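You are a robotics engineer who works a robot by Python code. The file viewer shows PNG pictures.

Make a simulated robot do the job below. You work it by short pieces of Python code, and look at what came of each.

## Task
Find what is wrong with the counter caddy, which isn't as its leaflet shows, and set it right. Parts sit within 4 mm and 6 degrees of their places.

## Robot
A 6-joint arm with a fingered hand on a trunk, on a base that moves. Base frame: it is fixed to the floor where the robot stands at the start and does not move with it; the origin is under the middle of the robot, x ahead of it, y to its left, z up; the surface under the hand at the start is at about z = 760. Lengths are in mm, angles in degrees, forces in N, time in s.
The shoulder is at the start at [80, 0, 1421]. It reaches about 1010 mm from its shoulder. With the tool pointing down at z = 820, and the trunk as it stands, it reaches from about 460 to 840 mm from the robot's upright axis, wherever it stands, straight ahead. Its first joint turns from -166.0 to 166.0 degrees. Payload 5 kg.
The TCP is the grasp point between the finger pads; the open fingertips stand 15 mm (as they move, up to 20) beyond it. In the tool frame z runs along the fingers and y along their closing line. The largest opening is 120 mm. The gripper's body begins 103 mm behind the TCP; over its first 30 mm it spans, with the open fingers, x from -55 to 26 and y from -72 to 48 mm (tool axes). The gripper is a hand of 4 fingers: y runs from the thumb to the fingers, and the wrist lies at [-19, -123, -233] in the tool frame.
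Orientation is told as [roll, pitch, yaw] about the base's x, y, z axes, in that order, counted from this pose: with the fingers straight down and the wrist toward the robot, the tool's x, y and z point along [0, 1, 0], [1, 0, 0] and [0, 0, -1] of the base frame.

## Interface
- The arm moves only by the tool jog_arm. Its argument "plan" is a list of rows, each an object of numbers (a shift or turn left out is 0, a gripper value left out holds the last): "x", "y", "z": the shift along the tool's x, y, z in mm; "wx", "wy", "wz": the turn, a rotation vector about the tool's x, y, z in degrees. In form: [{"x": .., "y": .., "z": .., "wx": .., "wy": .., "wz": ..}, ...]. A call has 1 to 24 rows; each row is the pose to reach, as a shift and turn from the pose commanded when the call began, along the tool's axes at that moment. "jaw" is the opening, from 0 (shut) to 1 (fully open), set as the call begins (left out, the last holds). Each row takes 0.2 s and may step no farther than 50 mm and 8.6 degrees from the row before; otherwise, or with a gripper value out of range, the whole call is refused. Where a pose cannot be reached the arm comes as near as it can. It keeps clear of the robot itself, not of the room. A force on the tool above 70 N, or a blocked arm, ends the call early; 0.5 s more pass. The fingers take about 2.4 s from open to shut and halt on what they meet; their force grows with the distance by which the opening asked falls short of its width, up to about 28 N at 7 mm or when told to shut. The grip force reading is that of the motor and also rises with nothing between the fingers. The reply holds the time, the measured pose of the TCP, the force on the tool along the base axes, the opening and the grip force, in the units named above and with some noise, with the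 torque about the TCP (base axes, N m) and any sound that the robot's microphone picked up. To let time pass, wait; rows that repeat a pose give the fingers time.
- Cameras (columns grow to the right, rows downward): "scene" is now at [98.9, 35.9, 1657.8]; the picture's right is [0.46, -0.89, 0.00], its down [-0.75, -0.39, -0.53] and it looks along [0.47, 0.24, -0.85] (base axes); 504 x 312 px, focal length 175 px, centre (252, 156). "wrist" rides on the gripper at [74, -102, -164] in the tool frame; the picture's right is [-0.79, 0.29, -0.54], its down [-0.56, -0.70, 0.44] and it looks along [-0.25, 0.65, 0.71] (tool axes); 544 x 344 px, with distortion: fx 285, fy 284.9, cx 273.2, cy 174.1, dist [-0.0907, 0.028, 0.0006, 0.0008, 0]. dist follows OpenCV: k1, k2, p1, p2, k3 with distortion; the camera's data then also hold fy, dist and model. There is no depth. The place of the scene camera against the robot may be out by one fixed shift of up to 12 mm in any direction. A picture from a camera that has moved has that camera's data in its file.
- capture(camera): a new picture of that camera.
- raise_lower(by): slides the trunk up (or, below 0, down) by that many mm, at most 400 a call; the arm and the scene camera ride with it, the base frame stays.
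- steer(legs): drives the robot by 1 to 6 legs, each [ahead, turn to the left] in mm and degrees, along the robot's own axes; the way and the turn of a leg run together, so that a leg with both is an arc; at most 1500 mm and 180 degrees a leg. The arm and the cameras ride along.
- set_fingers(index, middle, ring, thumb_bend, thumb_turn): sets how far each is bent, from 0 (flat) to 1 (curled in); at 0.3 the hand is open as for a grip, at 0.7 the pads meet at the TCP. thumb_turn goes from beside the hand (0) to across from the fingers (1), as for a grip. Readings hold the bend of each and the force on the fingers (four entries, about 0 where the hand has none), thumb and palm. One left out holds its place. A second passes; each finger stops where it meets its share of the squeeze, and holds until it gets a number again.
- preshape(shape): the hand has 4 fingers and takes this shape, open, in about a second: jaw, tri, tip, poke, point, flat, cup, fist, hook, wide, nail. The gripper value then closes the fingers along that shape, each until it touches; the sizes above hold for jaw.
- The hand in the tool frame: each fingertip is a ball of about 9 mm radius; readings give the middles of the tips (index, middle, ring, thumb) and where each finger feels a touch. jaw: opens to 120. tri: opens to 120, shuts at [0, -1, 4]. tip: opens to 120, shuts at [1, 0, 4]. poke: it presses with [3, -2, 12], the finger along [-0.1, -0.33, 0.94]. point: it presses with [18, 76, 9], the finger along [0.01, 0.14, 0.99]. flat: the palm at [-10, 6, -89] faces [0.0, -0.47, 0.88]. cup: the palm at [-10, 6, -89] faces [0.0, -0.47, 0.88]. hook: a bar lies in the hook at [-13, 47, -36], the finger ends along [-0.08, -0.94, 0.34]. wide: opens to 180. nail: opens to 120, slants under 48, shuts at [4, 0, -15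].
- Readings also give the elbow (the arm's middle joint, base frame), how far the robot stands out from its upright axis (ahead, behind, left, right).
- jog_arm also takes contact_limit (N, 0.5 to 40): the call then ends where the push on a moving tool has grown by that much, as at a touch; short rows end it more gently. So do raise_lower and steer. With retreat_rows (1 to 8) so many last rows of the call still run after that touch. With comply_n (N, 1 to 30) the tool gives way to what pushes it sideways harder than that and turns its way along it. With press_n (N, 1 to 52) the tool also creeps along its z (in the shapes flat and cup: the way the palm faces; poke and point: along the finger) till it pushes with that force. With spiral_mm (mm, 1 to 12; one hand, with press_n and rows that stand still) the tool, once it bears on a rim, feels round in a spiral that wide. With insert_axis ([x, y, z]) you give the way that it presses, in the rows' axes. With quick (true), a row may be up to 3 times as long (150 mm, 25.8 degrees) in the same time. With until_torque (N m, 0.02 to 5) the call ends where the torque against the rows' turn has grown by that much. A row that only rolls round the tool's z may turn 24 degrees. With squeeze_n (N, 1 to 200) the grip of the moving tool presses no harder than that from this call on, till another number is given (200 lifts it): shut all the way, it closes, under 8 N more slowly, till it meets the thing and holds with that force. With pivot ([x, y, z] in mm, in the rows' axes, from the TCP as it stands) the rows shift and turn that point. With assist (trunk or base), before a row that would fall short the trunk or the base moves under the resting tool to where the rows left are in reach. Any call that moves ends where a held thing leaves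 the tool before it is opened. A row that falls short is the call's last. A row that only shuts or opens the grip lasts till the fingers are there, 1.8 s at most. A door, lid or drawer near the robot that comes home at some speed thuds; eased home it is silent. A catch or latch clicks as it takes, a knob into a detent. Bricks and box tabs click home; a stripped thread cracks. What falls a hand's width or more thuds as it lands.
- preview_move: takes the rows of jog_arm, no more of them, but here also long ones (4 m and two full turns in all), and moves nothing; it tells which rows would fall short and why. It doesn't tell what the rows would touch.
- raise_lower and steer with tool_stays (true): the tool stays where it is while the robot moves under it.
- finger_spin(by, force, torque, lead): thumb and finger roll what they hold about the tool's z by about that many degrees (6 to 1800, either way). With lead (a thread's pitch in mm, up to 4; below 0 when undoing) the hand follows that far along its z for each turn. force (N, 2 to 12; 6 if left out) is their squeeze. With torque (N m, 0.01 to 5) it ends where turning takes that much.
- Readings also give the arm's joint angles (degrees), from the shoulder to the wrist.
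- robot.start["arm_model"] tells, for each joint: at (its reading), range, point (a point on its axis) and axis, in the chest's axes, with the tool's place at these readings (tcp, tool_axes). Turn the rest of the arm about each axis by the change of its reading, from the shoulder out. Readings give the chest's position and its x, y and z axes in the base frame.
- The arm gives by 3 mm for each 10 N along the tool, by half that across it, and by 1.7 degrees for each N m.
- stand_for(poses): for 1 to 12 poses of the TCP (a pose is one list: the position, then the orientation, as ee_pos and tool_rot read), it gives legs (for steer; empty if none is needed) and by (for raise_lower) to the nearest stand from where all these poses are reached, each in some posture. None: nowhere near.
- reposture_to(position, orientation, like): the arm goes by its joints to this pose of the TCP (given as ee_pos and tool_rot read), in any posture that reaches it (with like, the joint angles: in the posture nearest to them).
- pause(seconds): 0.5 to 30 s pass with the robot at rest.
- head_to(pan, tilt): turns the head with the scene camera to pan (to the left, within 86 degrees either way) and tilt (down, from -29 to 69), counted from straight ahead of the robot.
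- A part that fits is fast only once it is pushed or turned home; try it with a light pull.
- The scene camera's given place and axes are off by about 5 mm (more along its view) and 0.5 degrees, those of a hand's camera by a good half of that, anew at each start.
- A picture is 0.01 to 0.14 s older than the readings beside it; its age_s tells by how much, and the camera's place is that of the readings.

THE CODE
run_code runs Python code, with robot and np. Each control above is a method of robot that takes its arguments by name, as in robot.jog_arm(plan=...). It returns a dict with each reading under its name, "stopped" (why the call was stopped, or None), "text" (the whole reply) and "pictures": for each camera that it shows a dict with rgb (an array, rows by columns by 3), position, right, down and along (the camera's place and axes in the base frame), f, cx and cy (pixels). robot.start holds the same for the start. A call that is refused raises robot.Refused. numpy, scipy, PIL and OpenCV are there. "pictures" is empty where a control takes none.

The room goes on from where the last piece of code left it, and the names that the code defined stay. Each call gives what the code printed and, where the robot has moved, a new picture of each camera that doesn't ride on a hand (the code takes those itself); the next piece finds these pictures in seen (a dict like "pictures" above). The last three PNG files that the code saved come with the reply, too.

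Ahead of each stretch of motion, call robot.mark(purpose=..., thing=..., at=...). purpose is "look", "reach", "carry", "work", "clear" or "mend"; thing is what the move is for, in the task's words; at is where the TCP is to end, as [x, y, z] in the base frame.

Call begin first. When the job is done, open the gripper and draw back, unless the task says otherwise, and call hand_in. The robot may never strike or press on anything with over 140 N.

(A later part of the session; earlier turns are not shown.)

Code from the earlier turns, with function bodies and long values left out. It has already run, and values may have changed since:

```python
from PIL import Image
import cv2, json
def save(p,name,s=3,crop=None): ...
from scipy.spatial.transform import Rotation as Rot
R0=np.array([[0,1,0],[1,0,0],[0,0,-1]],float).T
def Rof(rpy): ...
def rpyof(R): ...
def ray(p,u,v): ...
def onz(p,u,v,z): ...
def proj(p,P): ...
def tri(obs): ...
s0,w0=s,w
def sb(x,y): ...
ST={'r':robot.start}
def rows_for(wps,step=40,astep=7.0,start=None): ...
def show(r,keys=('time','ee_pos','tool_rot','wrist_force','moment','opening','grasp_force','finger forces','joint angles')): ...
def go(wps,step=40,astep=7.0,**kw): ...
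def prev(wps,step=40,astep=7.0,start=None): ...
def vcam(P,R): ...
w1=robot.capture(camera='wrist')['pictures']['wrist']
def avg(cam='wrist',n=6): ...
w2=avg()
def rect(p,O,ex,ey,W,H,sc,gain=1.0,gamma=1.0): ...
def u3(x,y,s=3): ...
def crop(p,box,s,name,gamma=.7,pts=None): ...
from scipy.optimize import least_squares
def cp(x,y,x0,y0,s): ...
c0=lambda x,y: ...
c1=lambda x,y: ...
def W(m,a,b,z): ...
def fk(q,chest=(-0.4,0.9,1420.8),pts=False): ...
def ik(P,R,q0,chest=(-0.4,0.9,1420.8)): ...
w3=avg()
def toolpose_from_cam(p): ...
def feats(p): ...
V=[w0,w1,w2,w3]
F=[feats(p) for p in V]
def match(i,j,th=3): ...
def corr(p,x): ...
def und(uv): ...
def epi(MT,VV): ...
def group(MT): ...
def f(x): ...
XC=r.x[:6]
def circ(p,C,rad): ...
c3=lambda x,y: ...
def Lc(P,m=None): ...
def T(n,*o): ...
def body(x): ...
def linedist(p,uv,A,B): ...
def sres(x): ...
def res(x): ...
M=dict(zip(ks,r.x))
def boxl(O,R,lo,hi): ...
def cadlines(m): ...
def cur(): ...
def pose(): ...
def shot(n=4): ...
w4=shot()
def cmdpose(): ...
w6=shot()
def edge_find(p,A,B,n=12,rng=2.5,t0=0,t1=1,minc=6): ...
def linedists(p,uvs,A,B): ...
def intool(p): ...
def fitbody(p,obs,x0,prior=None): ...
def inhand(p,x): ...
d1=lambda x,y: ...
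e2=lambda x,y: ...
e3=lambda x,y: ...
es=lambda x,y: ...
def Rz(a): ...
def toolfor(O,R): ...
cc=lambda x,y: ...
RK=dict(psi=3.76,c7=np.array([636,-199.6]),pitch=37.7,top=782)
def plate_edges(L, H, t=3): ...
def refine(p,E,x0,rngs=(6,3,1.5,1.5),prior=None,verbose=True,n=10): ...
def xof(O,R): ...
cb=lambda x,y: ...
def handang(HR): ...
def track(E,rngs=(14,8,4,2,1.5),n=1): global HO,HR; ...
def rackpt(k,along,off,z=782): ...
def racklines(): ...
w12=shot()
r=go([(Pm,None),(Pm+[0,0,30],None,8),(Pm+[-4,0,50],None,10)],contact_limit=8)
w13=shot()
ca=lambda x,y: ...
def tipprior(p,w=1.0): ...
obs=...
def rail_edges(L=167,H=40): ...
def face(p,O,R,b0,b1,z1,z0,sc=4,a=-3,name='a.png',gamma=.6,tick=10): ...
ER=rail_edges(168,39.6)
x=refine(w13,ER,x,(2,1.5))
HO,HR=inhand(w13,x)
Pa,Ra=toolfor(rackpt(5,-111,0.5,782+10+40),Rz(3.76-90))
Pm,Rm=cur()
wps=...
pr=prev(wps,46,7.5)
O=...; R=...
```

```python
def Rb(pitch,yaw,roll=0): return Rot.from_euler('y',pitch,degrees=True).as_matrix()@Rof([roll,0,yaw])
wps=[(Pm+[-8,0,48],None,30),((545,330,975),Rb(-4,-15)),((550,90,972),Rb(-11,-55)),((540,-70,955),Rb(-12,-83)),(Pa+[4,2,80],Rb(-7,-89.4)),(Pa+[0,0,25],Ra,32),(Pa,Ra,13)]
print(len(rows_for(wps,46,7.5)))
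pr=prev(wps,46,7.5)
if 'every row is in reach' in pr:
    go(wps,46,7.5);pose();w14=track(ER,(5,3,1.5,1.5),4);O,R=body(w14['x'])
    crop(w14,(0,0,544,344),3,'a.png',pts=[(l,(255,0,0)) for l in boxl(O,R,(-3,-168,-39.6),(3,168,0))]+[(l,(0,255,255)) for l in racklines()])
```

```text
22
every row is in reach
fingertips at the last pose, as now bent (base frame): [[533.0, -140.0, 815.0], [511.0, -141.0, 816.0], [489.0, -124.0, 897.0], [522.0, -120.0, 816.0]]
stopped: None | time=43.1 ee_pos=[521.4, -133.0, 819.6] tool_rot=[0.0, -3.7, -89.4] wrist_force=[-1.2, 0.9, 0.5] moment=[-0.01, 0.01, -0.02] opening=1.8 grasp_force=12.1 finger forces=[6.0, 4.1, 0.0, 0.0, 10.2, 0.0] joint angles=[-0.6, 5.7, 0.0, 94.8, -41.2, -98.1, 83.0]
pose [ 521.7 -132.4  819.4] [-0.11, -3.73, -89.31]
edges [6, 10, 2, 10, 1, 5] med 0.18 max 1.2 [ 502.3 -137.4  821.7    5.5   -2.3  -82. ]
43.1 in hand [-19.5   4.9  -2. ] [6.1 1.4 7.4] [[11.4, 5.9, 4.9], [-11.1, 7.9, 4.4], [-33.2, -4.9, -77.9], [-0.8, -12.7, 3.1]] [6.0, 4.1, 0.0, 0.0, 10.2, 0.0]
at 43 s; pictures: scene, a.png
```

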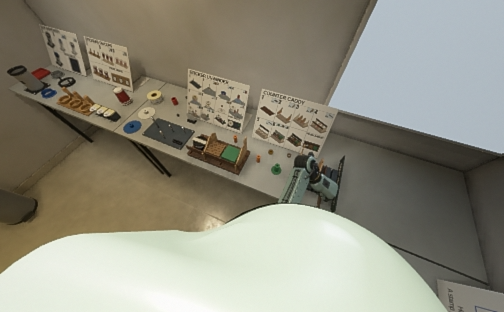

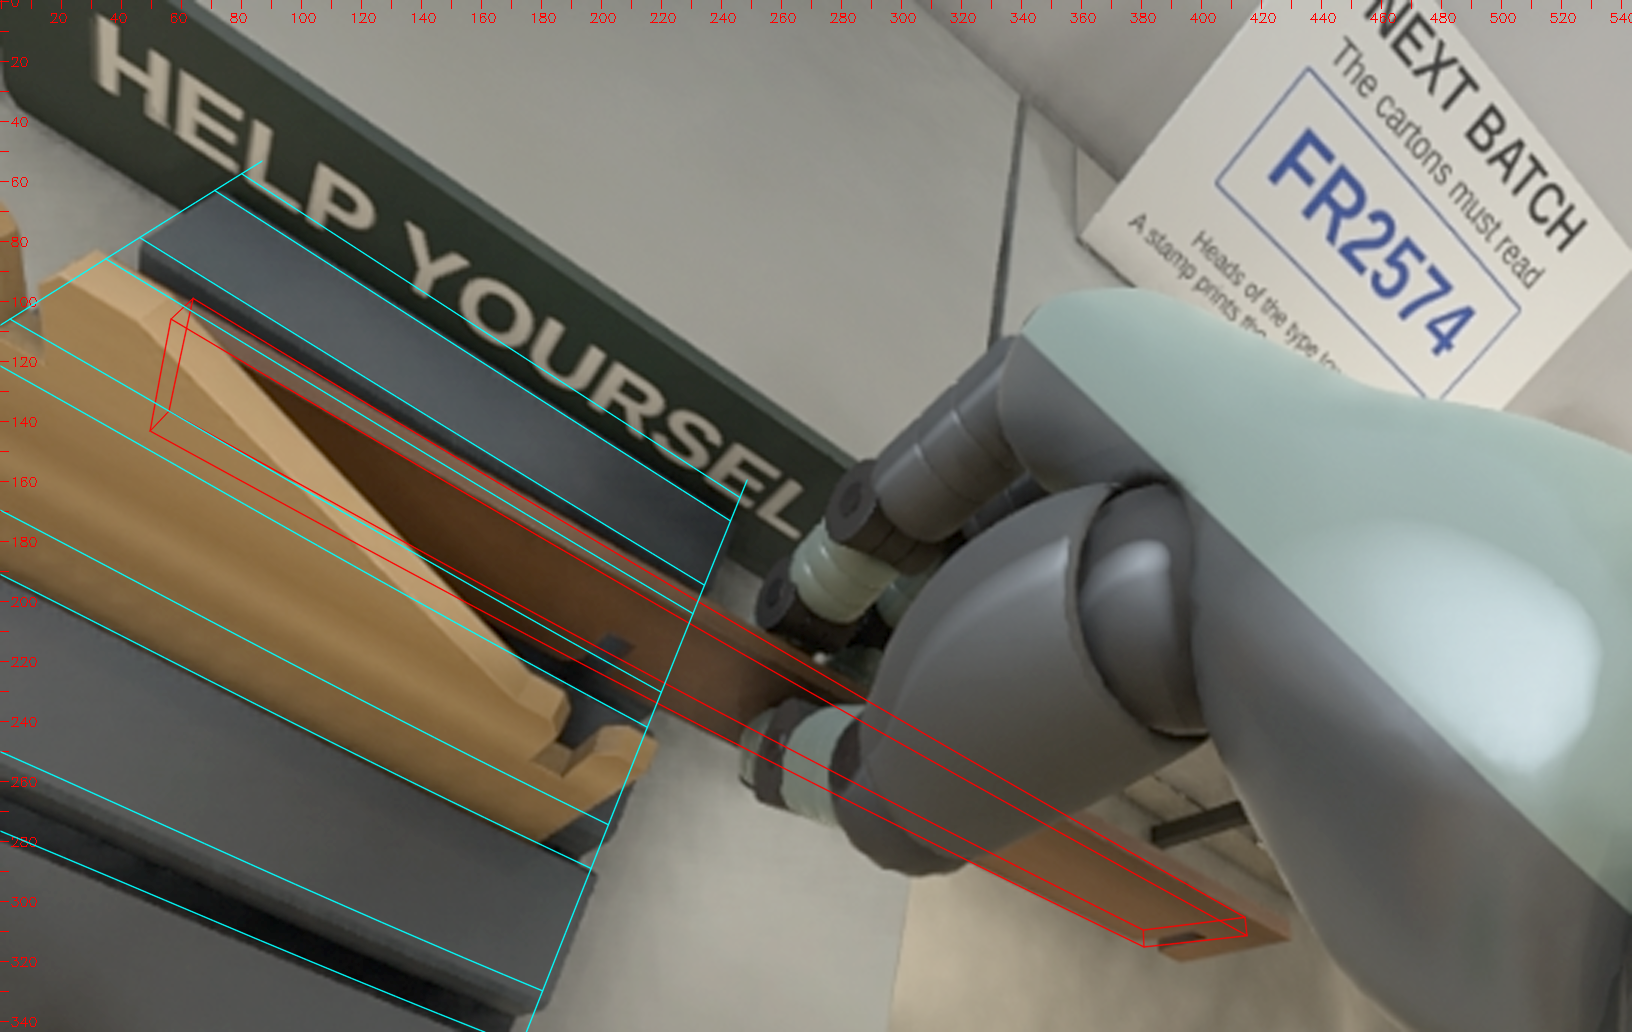

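```python
x13=refine(w13,ER,[548.7,476.3,931.6,.4,1.4,6.5],(1.5,));HO,HR=inhand(w13,x13)
def refine2(p,E,O0,R0_,rngs=(3,2,1.5),sig=(1.5,1.5,1.0,2.0,2.0,3.0),n=10):
    """edge fit with a prior about (O0,R0_); parameters in the body's own axes"""
    d=np.zeros(6);sig=np.array(sig)
    bd=lambda d:(O0+R0_@d[:3],R0_@Rot.from_rotvec(np.radians(d[3:])).as_matrix())
    for rg in rngs:
        O,R=bd(d);D=[(A,B,edge_find(p,O+R@A,O+R@B,n,rg,t0,t1)) for A,B,t0,t1 in E]
        def f(y):
            O,R=bd(y);e=np.concatenate([linedists(p,uv,O+R@A,O+R@B) for A,B,uv in D]);c=max(.4,rg/3)
            return np.r_[np.sign(e)*np.sqrt(np.log1p((e/c)**2))*c/.5,y/sig]
        d=least_squares(f,d).x
    O,R=bd(d);e=np.concatenate([linedists(p,uv,O+R@A,O+R@B) for A,B,uv in D])
    print('edges',[len(q[2]) for q in D],'med',round(float(np.median(abs(e))),2),'max',round(float(abs(e).max()),1),'delta',d,'pose',xof(O,R))
    return O,R
f_=lambda *v:np.array(v,float);L,H=168,39.6
E5=[(f_(3,L,0),f_(3,-L,0),.15,.36),(f_(-3,L,0),f_(-3,-L,0),.15,.36),(f_(3,L,0),f_(3,-L,0),.78,.98),(f_(-3,L,-H),f_(-3,-L,-H),.39,.46),(f_(-3,L,-H),f_(-3,-L,-H),.75,.9),(f_(-3,-L,0),f_(-3,-L,-H),.1,.9)]
O,R=refine2(w14,E5,w14['P']+w14['R']@HO,w14['R']@HR);h=inhand(w14,xof(O,R));print(h[0],handang(h[1]))
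crop(w14,(40,80,440,344),4,'a.png',gamma=.55,pts=[(l,(255,0,0)) for l in boxl(O,R,(-3,-168,-39.6),(3,168,0))])
cc=lambda x,y:cp(x,y,0,0,3)
for n,xy in dict(s3farF=(543,1008),s4nearF=(597,874),s6farB=(141,240),s7nearB=(216,194),s6farF=(712,590)).items():
    P=onz(w14,*cc(*xy),782);print(n,P,Rz(RK['psi']).T@(P-np.r_[RK['c7'],0]))
```

```text
edges [10, 9, 10, 8, 10, 10] med 0.05 max 1.0 [548.8 476.3 931.6   0.3   1.4   6.5]
edges [10, 9, 10, 9, 0, 0] med 0.42 max 1.2 delta [-1.  -0.  -0.5  0.7 -1.1  0.7] pose [ 518.8 -129.7  831.2    0.6   -1.1  -85.5]
[ -2.9  -2.  -12. ] [0.9 2.6 3.9]
s3farF [540.4 -57.2 782. ] [-86.  148.4 782. ]
s4nearF [542.  -86.4 782. ] [-86.4 119.1 782. ]
s6farB [ 717.3 -161.4  782. ] [ 83.7  32.8 782. ]
s7nearB [ 718.8 -187.9  782. ] [ 83.4   6.3 782. ]
s6farF [ 546.7 -172.9  782. ] [-87.3  32.4 782. ]
at 43 s; pictures: a.png
```

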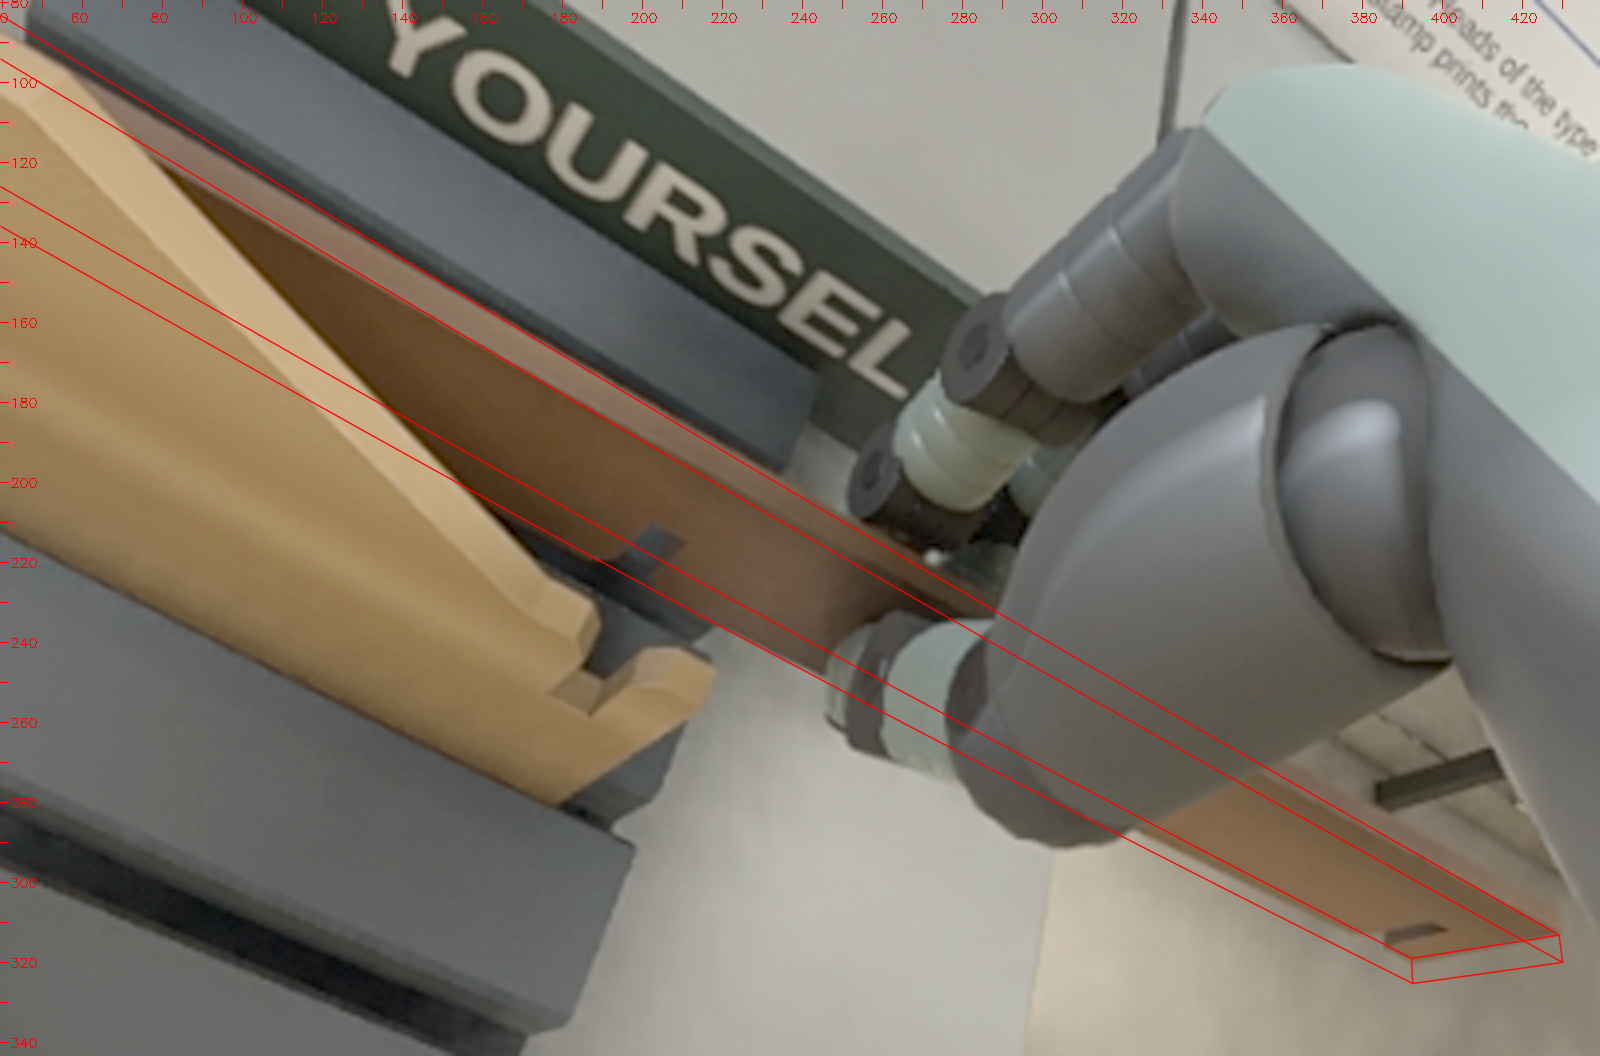

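```python
ca=lambda x,y:cp(x,y,40,80,4)
obs=[(ca(1561,935),(-3,-168,0)),(ca(1560,911),(3,-168,0)),(ca(1415,960),(-3,-168,-39.6)),(ca(655,524),(-3,53.7,-19.6)),(ca(682,539),(-3,46.3,-19.6))]
lins=[(ca(105,85),(3,0)),(ca(790,478),(3,0)),(ca(165,162),(-3,0)),(ca(715,628),(-3,-39.6)),(ca(820,675),(-3,-39.6))]
def fitman(p,obs,lins,x0,w=1.0):
    pr=tipprior(p,w)
    def f(x):
        O,R=body(x)
        return np.r_[np.concatenate([(proj(p,O+R@np.array(l))[0]-uv) for uv,l in obs]),[linedist(p,uv,O+R@[s[0],100,s[1]],O+R@[s[0],-100,s[1]]) for uv,s in lins],pr(O,R)]
    r=least_squares(f,x0,loss='soft_l1');print('fit',r.x,'res',f(r.x));return r.x
x=fitman(w14,obs,lins,xof(O,R));O,R=refine2(w14,E5,*body(x),rngs=(1.5,1.5));HO,HR=inhand(w14,xof(O,R));print(HO,handang(HR))
RKl=lambda P:Rz(RK['psi']).T@(np.array(P)-np.r_[RK['c7'],0])
print('bottom in rack frame',RKl(O+R@[0,168,-39.6]),RKl(O+R@[0,25,-39.6]),RKl(O+R@[0,-168,-39.6]))
```

```text
fit [ 518.5 -130.2  834.     1.2    0.8  -83.6] res [ 0.5  0.  -0.4 -0.7 -0.2  0.8 -1.  -0.9  2.   0.6 -0.  -0.6 -0.1  1.1
 -0.1  0.2]
edges [10, 10, 6, 9, 10, 10] med 0.05 max 0.6 delta [ 0.   0.2 -0.4 -0.1 -0.   0. ] pose [ 518.7 -130.2  833.6    1.2    0.7  -83.6]
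[ -3.   -1.3 -14.3] [1.7 4.5 5.8]
bottom in rack frame [ 56.1  85.2 797.4] [-86.7  78.6 794.5] [-279.5   69.7  790.6]
at 43 s; pictures: none, as the robot has not moved
```

```python
def rail_in_rack(k,zbot,tilt,off=0.5,al=-113):
    R=Rz(3.76-90)@Rot.from_euler('x',tilt,degrees=True).as_matrix()
    Pf=rackpt(k,-86,off,zbot); O=Pf-R@[0,-86-al,-39.6]; return toolfor(O,R)
A1=rail_in_rack(5,786,2);A2=rail_in_rack(5,774,2);A3=rail_in_rack(5,768,0);A4=rail_in_rack(5,758,0)
go([(*A1,4),(*A2,4),(*A3,3),(*A4,3)],astep=1.5,contact_limit=4);pose()
w15=shot();crop(w15,(0,0,544,344),3,'a.png');print(A4[0]+[0,0,4])
```

```text
stopped: stopped in row 10: the force on the tool changed by as much as was asked; the commanded pose now lies on the row's line, as far along as the tool got | time=45.7 ee_pos=[521.7, -133.7, 792.5] tool_rot=[-0.7, -4.4, -92.1] wrist_force=[-0.3, 0.6, 0.7] moment=[0.01, -0.01, -0.02] opening=1.8 grasp_force=11.8 finger forces=[6.5, 3.8, 0.0, 0.0, 11.1, 0.0] joint angles=[-0.9, 7.0, 0.0, 88.5, -41.8, -96.8, 88.1]
pose [ 523.  -133.   792.3] [-0.6, -4.59, -91.93]
[ 520.9 -133.8  787.4]
at 46 s; pictures: scene, a.png
```

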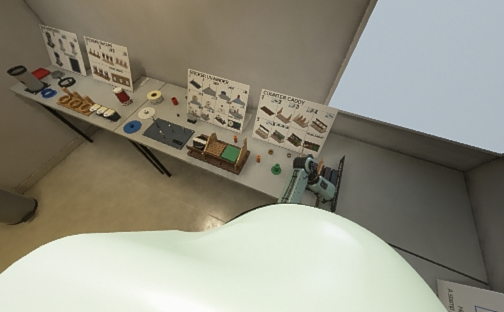

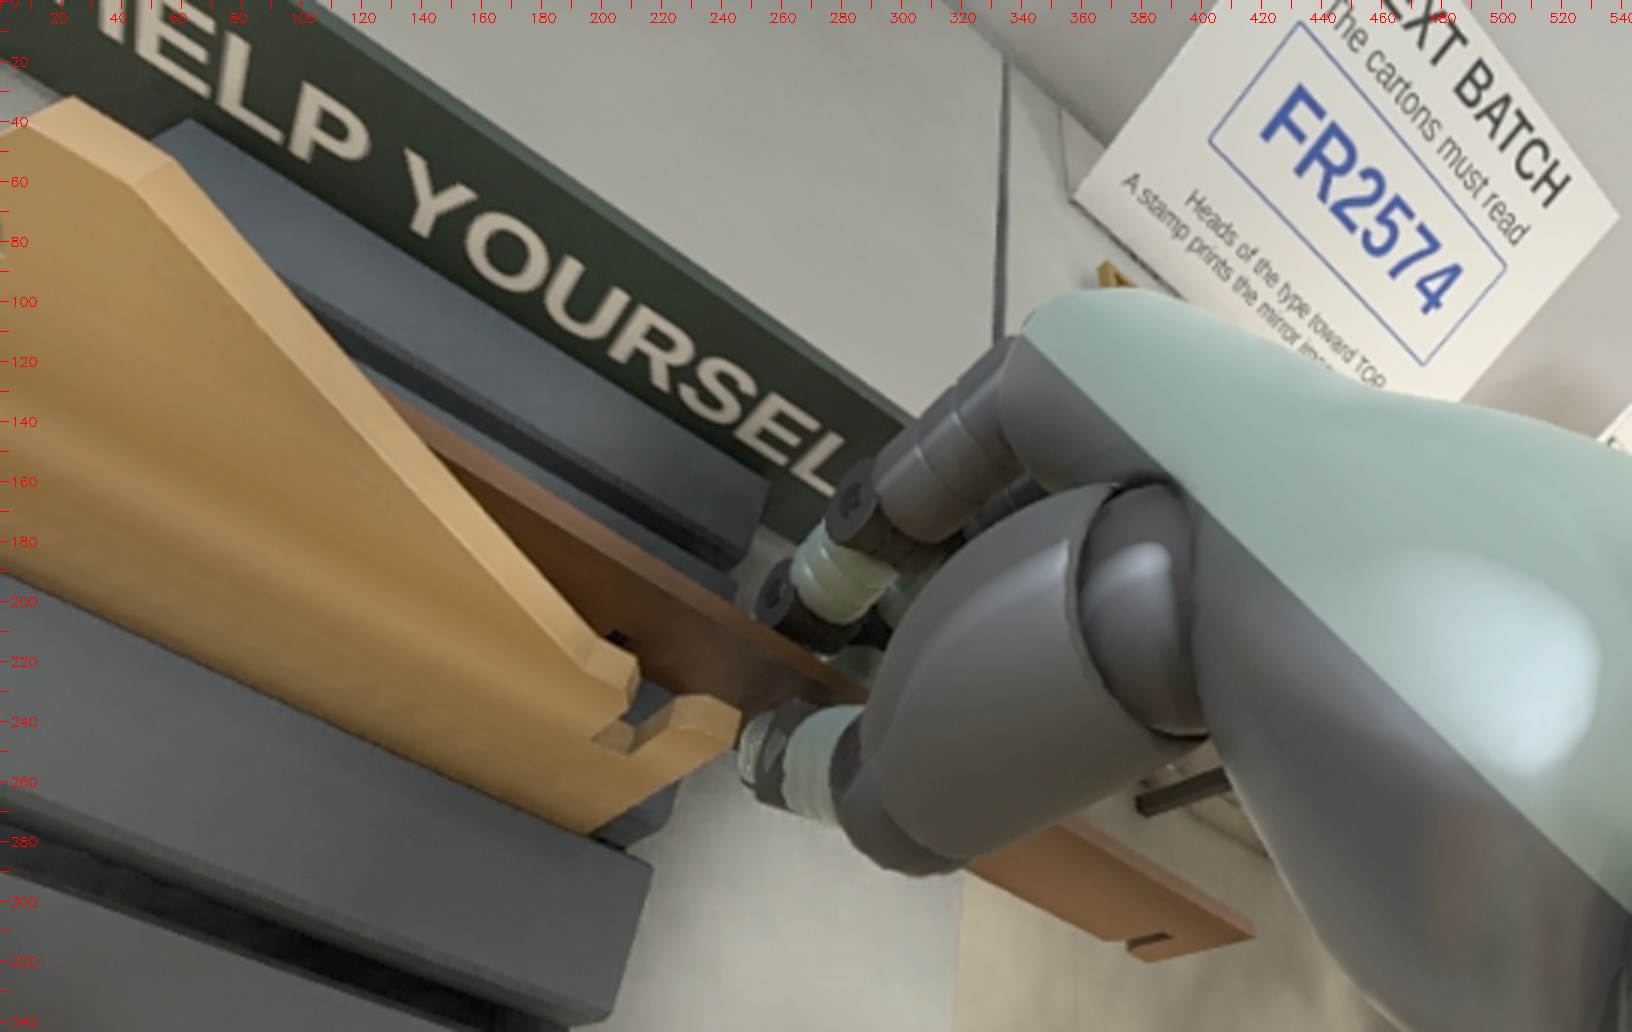

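```python
robot.mark(purpose='clear',thing='back rail',at=[520,-132,850])
Pm,Rm=cur()
rows=rows_for([(Pm,None),(Pm,None),(Pm+[-1,0,8],None),(Pm+[-3,0,30],None),(Pm+[-6,2,62],None)])
r=robot.jog_arm(plan=rows,jaw=0.22);ST['r']=r;show(r)
w16=shot()
robot.mark(purpose='reach',thing='cup sleeves, to make room behind the front rail',at=[470,470,860])
wps=[((510,-80,900),Rb(-5,-80)),((500,100,925),Rb(-5,-45)),((495,270,950),Rb(-3,-12)),((490,358,950),Rb(-1,3.6))]
print(len(rows_for(wps,46,7.5)))
pr=prev(wps,46,7.5)
if 'every row is in reach' in pr:
    go(wps,46,7.5);pose();w17=shot()
    crop(w17,(0,0,544,344),3,'a.png',pts=[(l,(255,0,0)) for l in cadlines(M)])
crop(w16,(0,0,544,344),2,'b.png')
```

```text
stopped: None | time=48.2 ee_pos=[517.8, -132.8, 855.9] tool_rot=[-0.7, -4.5, -92.1] wrist_force=[0.7, 1.5, 0.3] moment=[0.02, -0.03, 0.01] opening=25.6 grasp_force=0.1 finger forces=[0.0, 0.0, 0.1, 0.0, 0.0, 0.1] joint angles=[-1.2, 7.1, 0.0, 99.1, -43.2, -104.7, 81.0]
15
every row is in reach
fingertips at the last pose, as now bent (base frame): [[510.0, 369.0, 944.0], [512.0, 347.0, 944.0], [482.0, 323.0, 1015.0], [466.0, 355.0, 945.0]]
stopped: None | time=51.8 ee_pos=[489.1, 358.1, 949.6] tool_rot=[-0.1, -0.6, 3.6] wrist_force=[0.3, 0.2, -0.8] moment=[0.0, 0.0, -0.02] opening=25.6 grasp_force=0.2 finger forces=[0.0, 0.0, 0.0, 0.1, 0.0, 0.0] joint angles=[-49.4, 13.0, 0.0, 109.2, -26.1, -93.6, 37.4]
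pose [488.9 359.7 948.6] [-0.08, -0.43, 3.58]
at 52 s; pictures: scene, a.png, b.png
```

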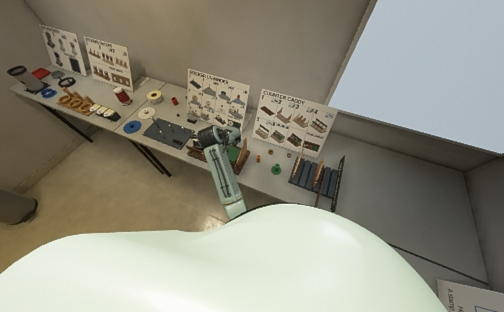

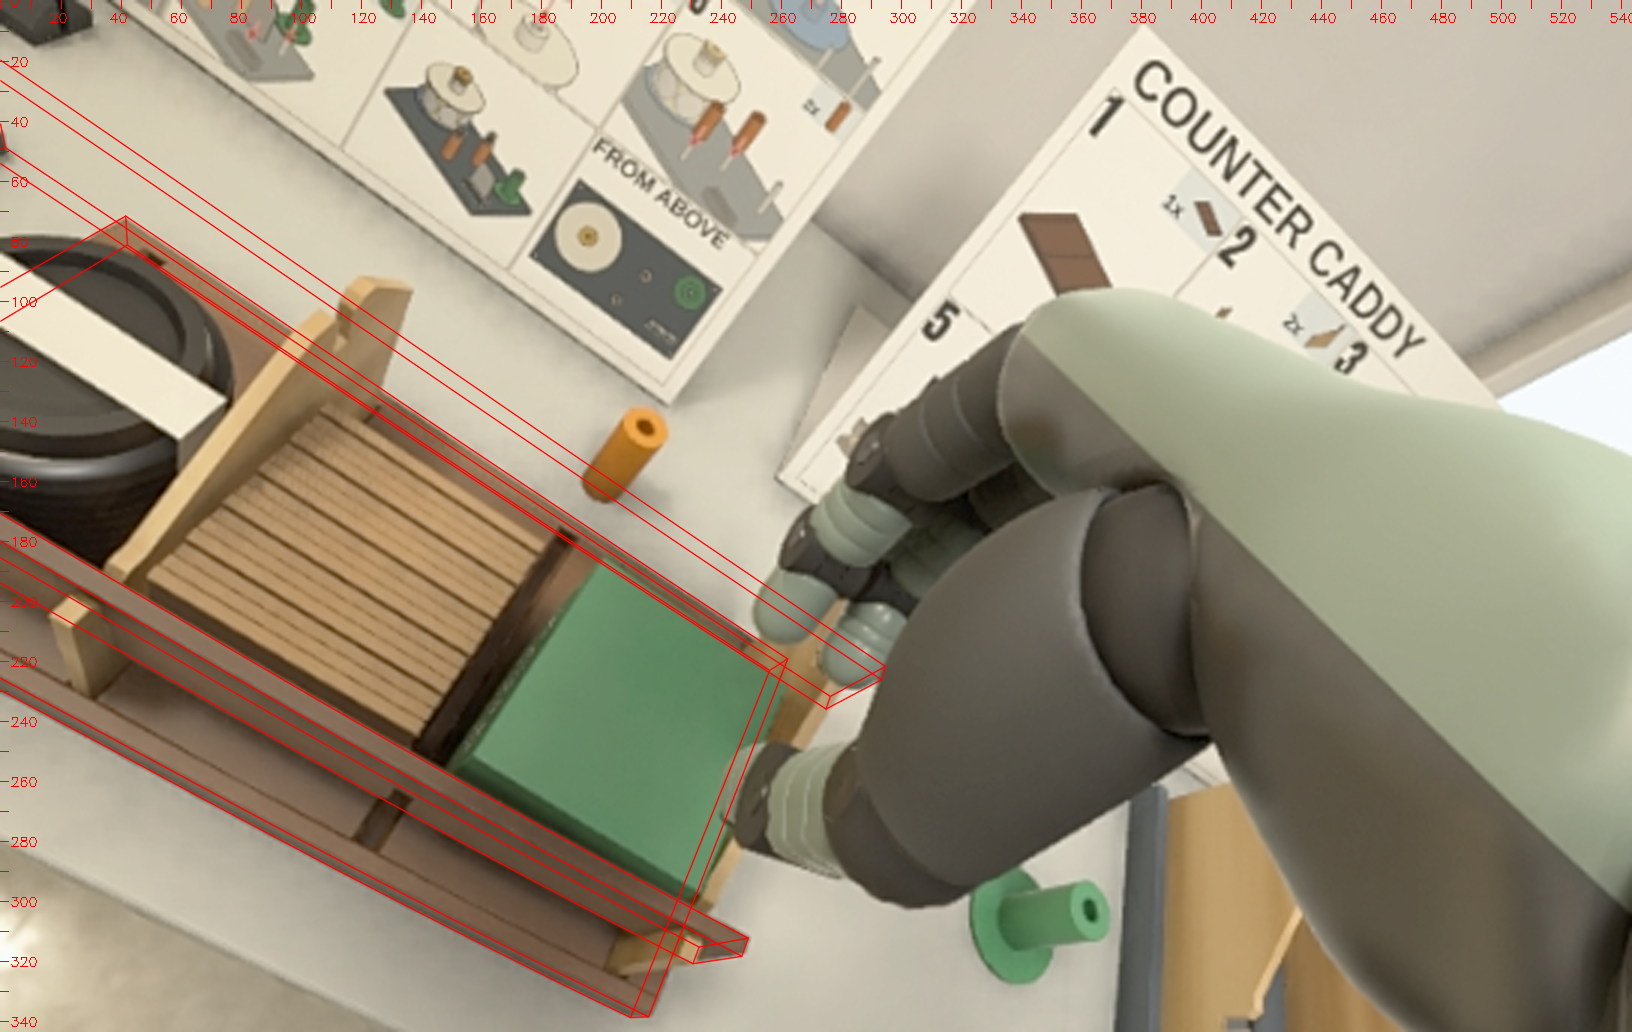

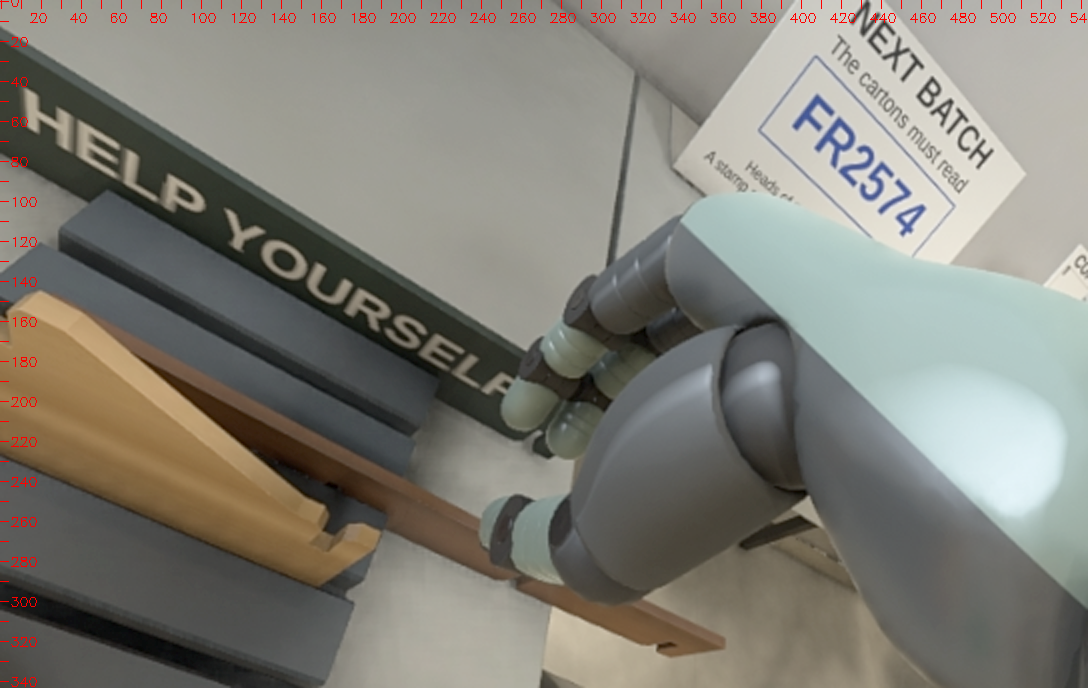

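```python
def BA(views,th=5):
    global V,F
    V=views;F=[v.setdefault('_f',None) or v.__setitem__('_f',feats(v)) or v['_f'] for v in V]
    MT=[]
    for i in range(len(V)):
        for j in range(i+1,len(V)):
            if np.linalg.norm(V[i]['position']-V[j]['position'])<40: continue
            o=[m for m in match(i,j,th) if m[4][0]>660]
            if len(o)>15: MT+=o[:120]
    G=group(MT);n=len(V)
    def f(x):
        VV=[corr(corr(p,x[:6]),x[6+6*i:12+6*i]) for i,p in enumerate(V)];pv=x[6:].reshape(-1,6)
        e=np.concatenate(epi(G,VV));c=.4;e=np.sign(e)*np.sqrt(np.log1p((e/c)**2))*c/.4
        return np.r_[e,x[:3]/2,x[3:6]/.25,(pv[:,:3]/.7).ravel(),(pv[:,3:]/.08).ravel()]
    r=least_squares(f,np.zeros(6+6*n));print(np.round(r.x.reshape(-1,6),2).tolist())
    VV=[corr(corr(p,r.x[:6]),r.x[6+6*i:12+6*i]) for i,p in enumerate(V)]
    print('median epi',np.median(abs(np.concatenate(epi(G,VV)))),len(G));return VV,r.x
VB,xb=BA([corr(w0,XC),corr(w1,XC),corr(w2,XC),corr(w3,XC),w4,w6,w12,w13,w17])
b0,b1,b2,b3,b4,b6,b12,b13,b17=VB
crop(b17,(0,70,280,344),6,'a.png',gamma=.6)
crop(b13,(0,150,380,344),4,'b.png',gamma=.6)
```

```text
[[-0.4, 0.74, -0.78, -0.0, -0.01, -0.06], [-0.11, 0.18, 0.35, -0.04, -0.08, -0.05], [0.43, -0.19, -0.37, 0.06, 0.02, -0.05], [-0.23, 0.46, 0.15, -0.04, 0.01, 0.02], [-0.78, -0.85, 0.43, 0.08, 0.01, 0.02], [0.75, 0.21, 0.38, -0.01, 0.02, 0.05], [-0.48, 0.59, -0.39, -0.05, -0.04, -0.03], [0.62, -0.61, 0.48, 0.04, 0.03, 0.01], [-0.76, 0.28, -0.19, -0.05, -0.02, 0.02], [0.52, 0.02, -0.94, 0.02, 0.05, 0.0]]
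median epi 0.10023413016012012 33
at 52 s; pictures: a.png, b.png
```

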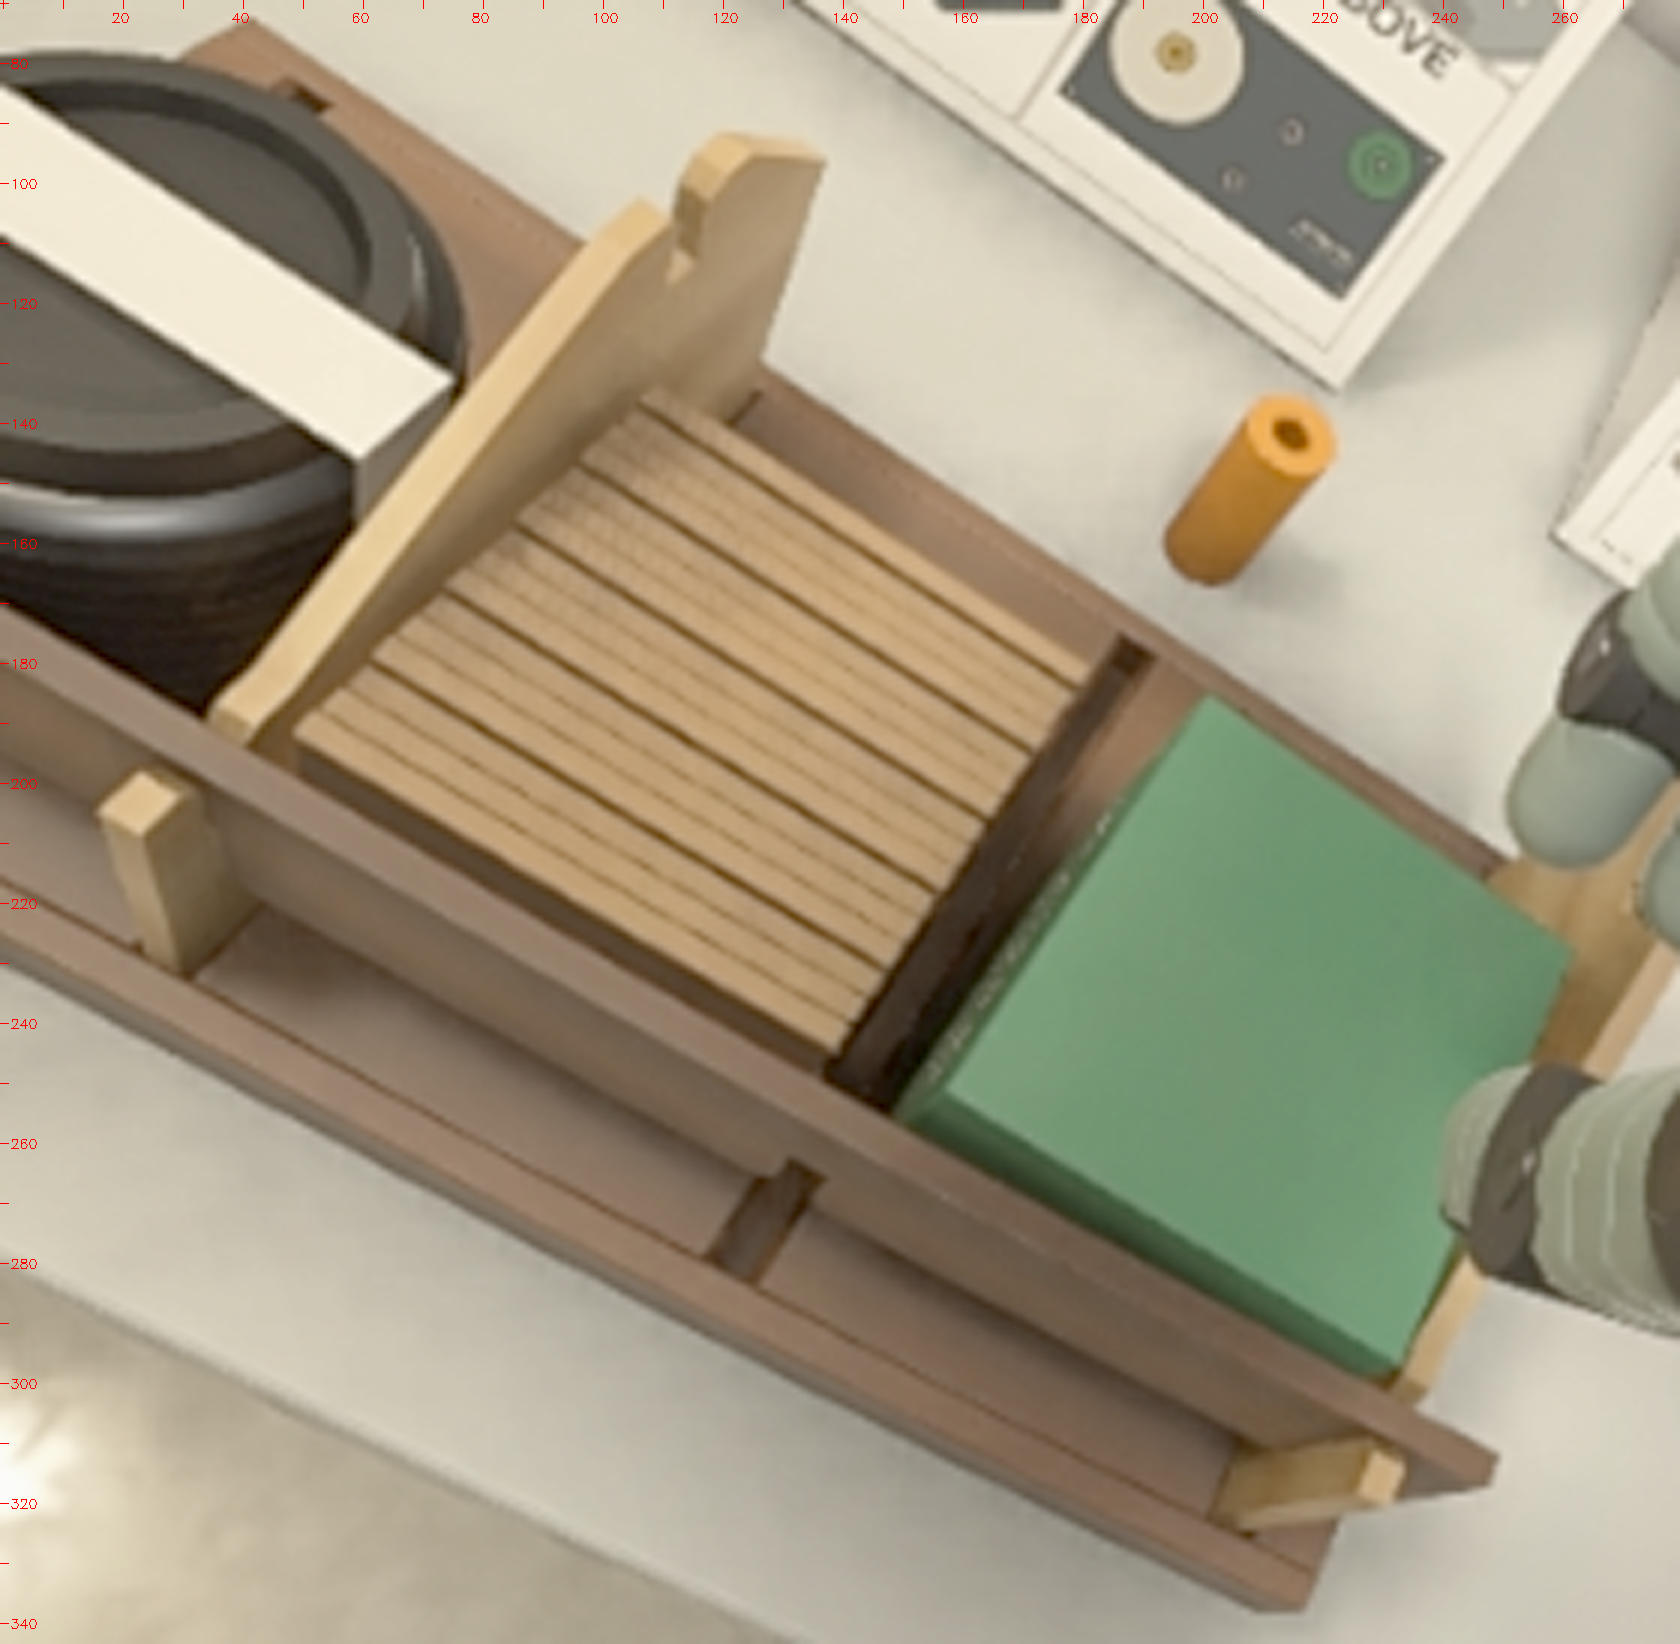

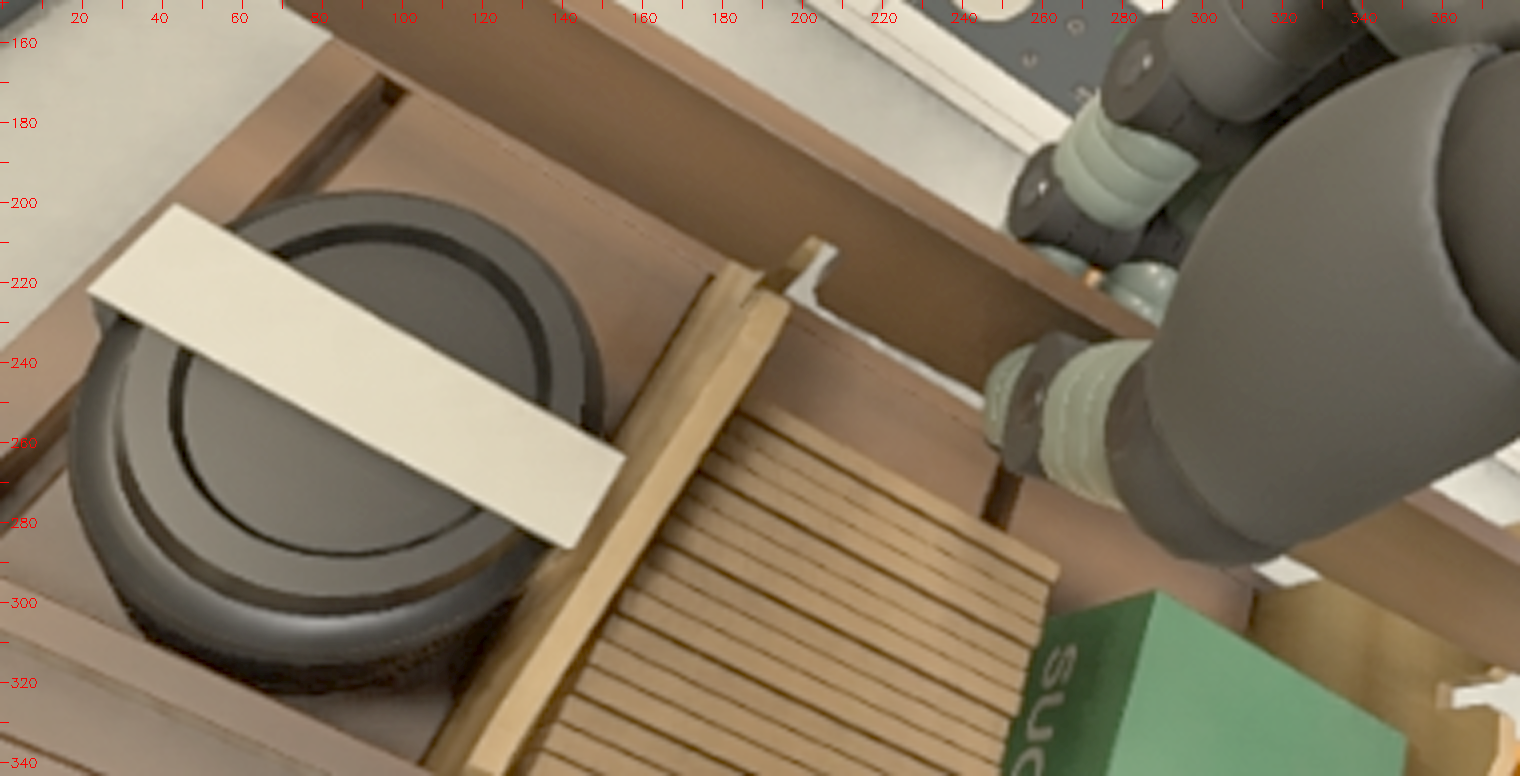

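```python
k17=lambda x,y:cp(x,y,0,70,6);k13=lambda x,y:cp(x,y,0,150,4);k3=lambda x,y:cp(x,y,0,0,3)
T('base BL',(b17,*k17(252,14)),(b3,*c3(166,431)),(b0,*c0(364,354)),(b6,*k3(211,588)),(b4,*k3(137,544)))
T('grooveL back-left',(b17,*k17(293,78)),(b3,*c3(200,485)),(b6,*k3(237,621)))
T('grooveL back-right',(b17,*k17(335,104)),(b3,*c3(237,505)),(b6,*k3(258,634)))
T('grooveD back-left',(b17,*k17(1120,632)),(b3,*c3(906,897)),(b6,*k3(677,868)))
T('grooveD back-right',(b17,*k17(1158,656)),(b3,*c3(934,914)),(b6,*k3(694,877)))
T('grooveD front-left',(b17,*k17(706,1255)),(b1,*c1(257,1266)))
T('grooveD front-right',(b17,*k17(754,1285)),(b1,*c1(297,1287)))
T('base FR top',(b17,*k17(1304,1608)),(b1,*c1(738,1508)),(b0,*c0(1176,1371)))
T('sl BR',(b17,*k17(1092,668)),(b13,*k13(1060,573)),(b3,*c3(868,1040)),(b1,*c1(532,824)))
T('sl BL',(b17,*k17(655,388)),(b3,*c3(505,843)),(b1,*c1(190,633)))
T('sl FL',(b17,*k17(294,733)),(b3,*c3(203,1245)),(b0,*c0(716,940)))
T('sl FR',(b17,*k17(833,1057)),(b1,*c1(318,1100)))
T('box BL',(b17,*k17(1208,695)),(b13,*k13(1157,590)),(b3,*c3(955,1066)),(b1,*c1(606,827)))
T('box BR',(b17,*k17(1576,945)),(b13,*k13(1408,738)),(b3,*c3(1264,1225)))
T('box FL',(b17,*k17(946,1090)),(b1,*c1(392,1120)))
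T('box FR',(b17,*k17(1393,1368)),(b0,*c0(1314,1216)))
T('band BR',(b17,*k17(455,380)),(b13,*k13(626,458)),(b12,*k3(519,745)))
T('band FR',(b17,*k17(360,459)),(b13,*k13(573,550)),(b12,*k3(476,823)))
T('band BL',(b0,*c0(455,524)),(b13,*k13(174,203)),(b12,*k3(111,502)))
T('band FL',(b0,*c0(424,598)),(b13,*k13(87,292)),(b12,*k3(28,574)))
T('frail TRb',(b17,*k17(1500,1460)),(b1,*c1(830,1370)),(b0,*c0(1336,1270)))
T('frail TRf',(b17,*k17(1488,1486)),(b1,*c1(818,1392)),(b0,*c0(1335,1290)))
T('div tab FL',(b17,*k17(97,812)),(b0,*c0(643,1000)))
T('div tab FR',(b17,*k17(143,838)),(b0,*c0(663,1012)))
```

```text
base BL [ 80.4 167.7 783.1] [0.8 0.3 0.6 0.2 0.5] [586.5 648.4 783.1]
grooveL back-left [ 73.9 152.7 783.3] [0.3 0.3 0.5] [580.9 633.  783.3]
grooveL back-right [ 74.  143.5 783.7] [0.2 0.3 0.1] [581.6 623.9 783.7]
grooveD back-left [ 74.  -46.3 784.4] [0.9 0.9 0.6] [593.5 434.4 784.4]
grooveD back-right [ 74.4 -55.6 783.3] [0.3 0.6 0.4] [594.5 425.1 783.3]
grooveD front-left [-75.6 -46.7 782.6] [0.2 0.2] [444.2 424.7 782.6]
grooveD front-right [-75.7 -56.2 780.2] [0.2 0.2] [444.7 415.2 780.2]
base FR top [ -82.3 -171.   782.1] [0.3 0.1 0.2] [445.4 300.1 782.1]
sl BR [ 23.  -44.3 845.7] [0.7 0.7 0.7 0.7] [542.5 433.2 845.7]
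sl BL [ 22.6  40.5 845.9] [0.4 0.6 0.3] [536.8 517.8 845.9]
sl FL [-55.9  40.4 844.8] [0.8 0.6 0.5] [458.5 512.8 844.8]
sl FR [-55.1 -45.  842.7] [0.1 0.1] [464.6 427.6 842.7]
box BL [ 23.3 -61.3 860.4] [1.5 0.3 1.1 0.8] [543.9 416.3 860.4]
box BR [  23.2 -143.1  858. ] [0.7 1.8 2.5] [548.9 334.6 858. ]
box FL [-55.6 -60.8 855.4] [0.3 0.3] [465.1 411.8 855.4]
box FR [ -59.2 -138.7  861.4] [1.6 1.6] [466.4 333.8 861.4]
band BR [ -7.2  55.3 864.6] [0.5 0.3 0.8] [506.1 530.7 864.6]
band FR [-25.   55.2 864.9] [0.1 0.2 0.1] [488.4 529.5 864.9]
band BL [ -7.4 140.5 864.8] [0.4 0.1 0.5] [500.6 615.7 864.8]
band FL [-25.5 140.1 863.7] [1.  0.5 0.5] [482.5 614.2 863.7]
frail TRb [ -60.6 -167.3  844.6] [1.6 1.  0.7] [466.8 305.2 844.6]
frail TRf [ -65.8 -166.7  845. ] [1.5 1.  0.6] [461.6 305.5 845. ]
div tab FL [-75.4  52.1 840.7] [0.1 0.1] [438.2 523.3 840.7]
div tab FR [-75.3  46.1 839.6] [0.1 0.1] [438.7 517.2 839.6]
at 52 s; pictures: none, as the robot has not moved
```

```python
XC2=xb[:6]
def shot(n=4):
    p=avg('wrist',n); P,R=toolpose_from_cam(p); q=corr(corr(p,XC),XC2); q['P'],q['R']=P,R; q['r']=ST['r']; return q
c=W(M,-0.8,-1.4,0);M.update(cx=c[0],cy=c[1],psi=3.65,Wb=81.5,Lb=169.4,zb=783,z0=762,L=168,hR=39.6,aF=-62.4,zF=844,aB=34.5,zB=882);print(c)
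Oc=np.array([M['cx'],M['cy'],0]);Rc=Rz(M['psi'])
# panel frame: local y along a
Rp=Rc@Rz(-90)
face(b17,Oc+Rc@[0,47,0],Rp,-90,90,900,770,8,a=0,name='a.png')
# rack divider and end panel
Rk=Rz(RK['psi']);
face(w16,rackpt(4,0,3,0),Rk@Rz(-90),-95,95,880,760,8,a=0,name='b.png')
face(b17,rackpt(1,0,3,0),Rk@Rz(-90),-95,95,930,760,6,a=0,name='c.png')
```

```text
[516.  474.5   0. ]
at 52 s; pictures: a.png, b.png, c.png
```

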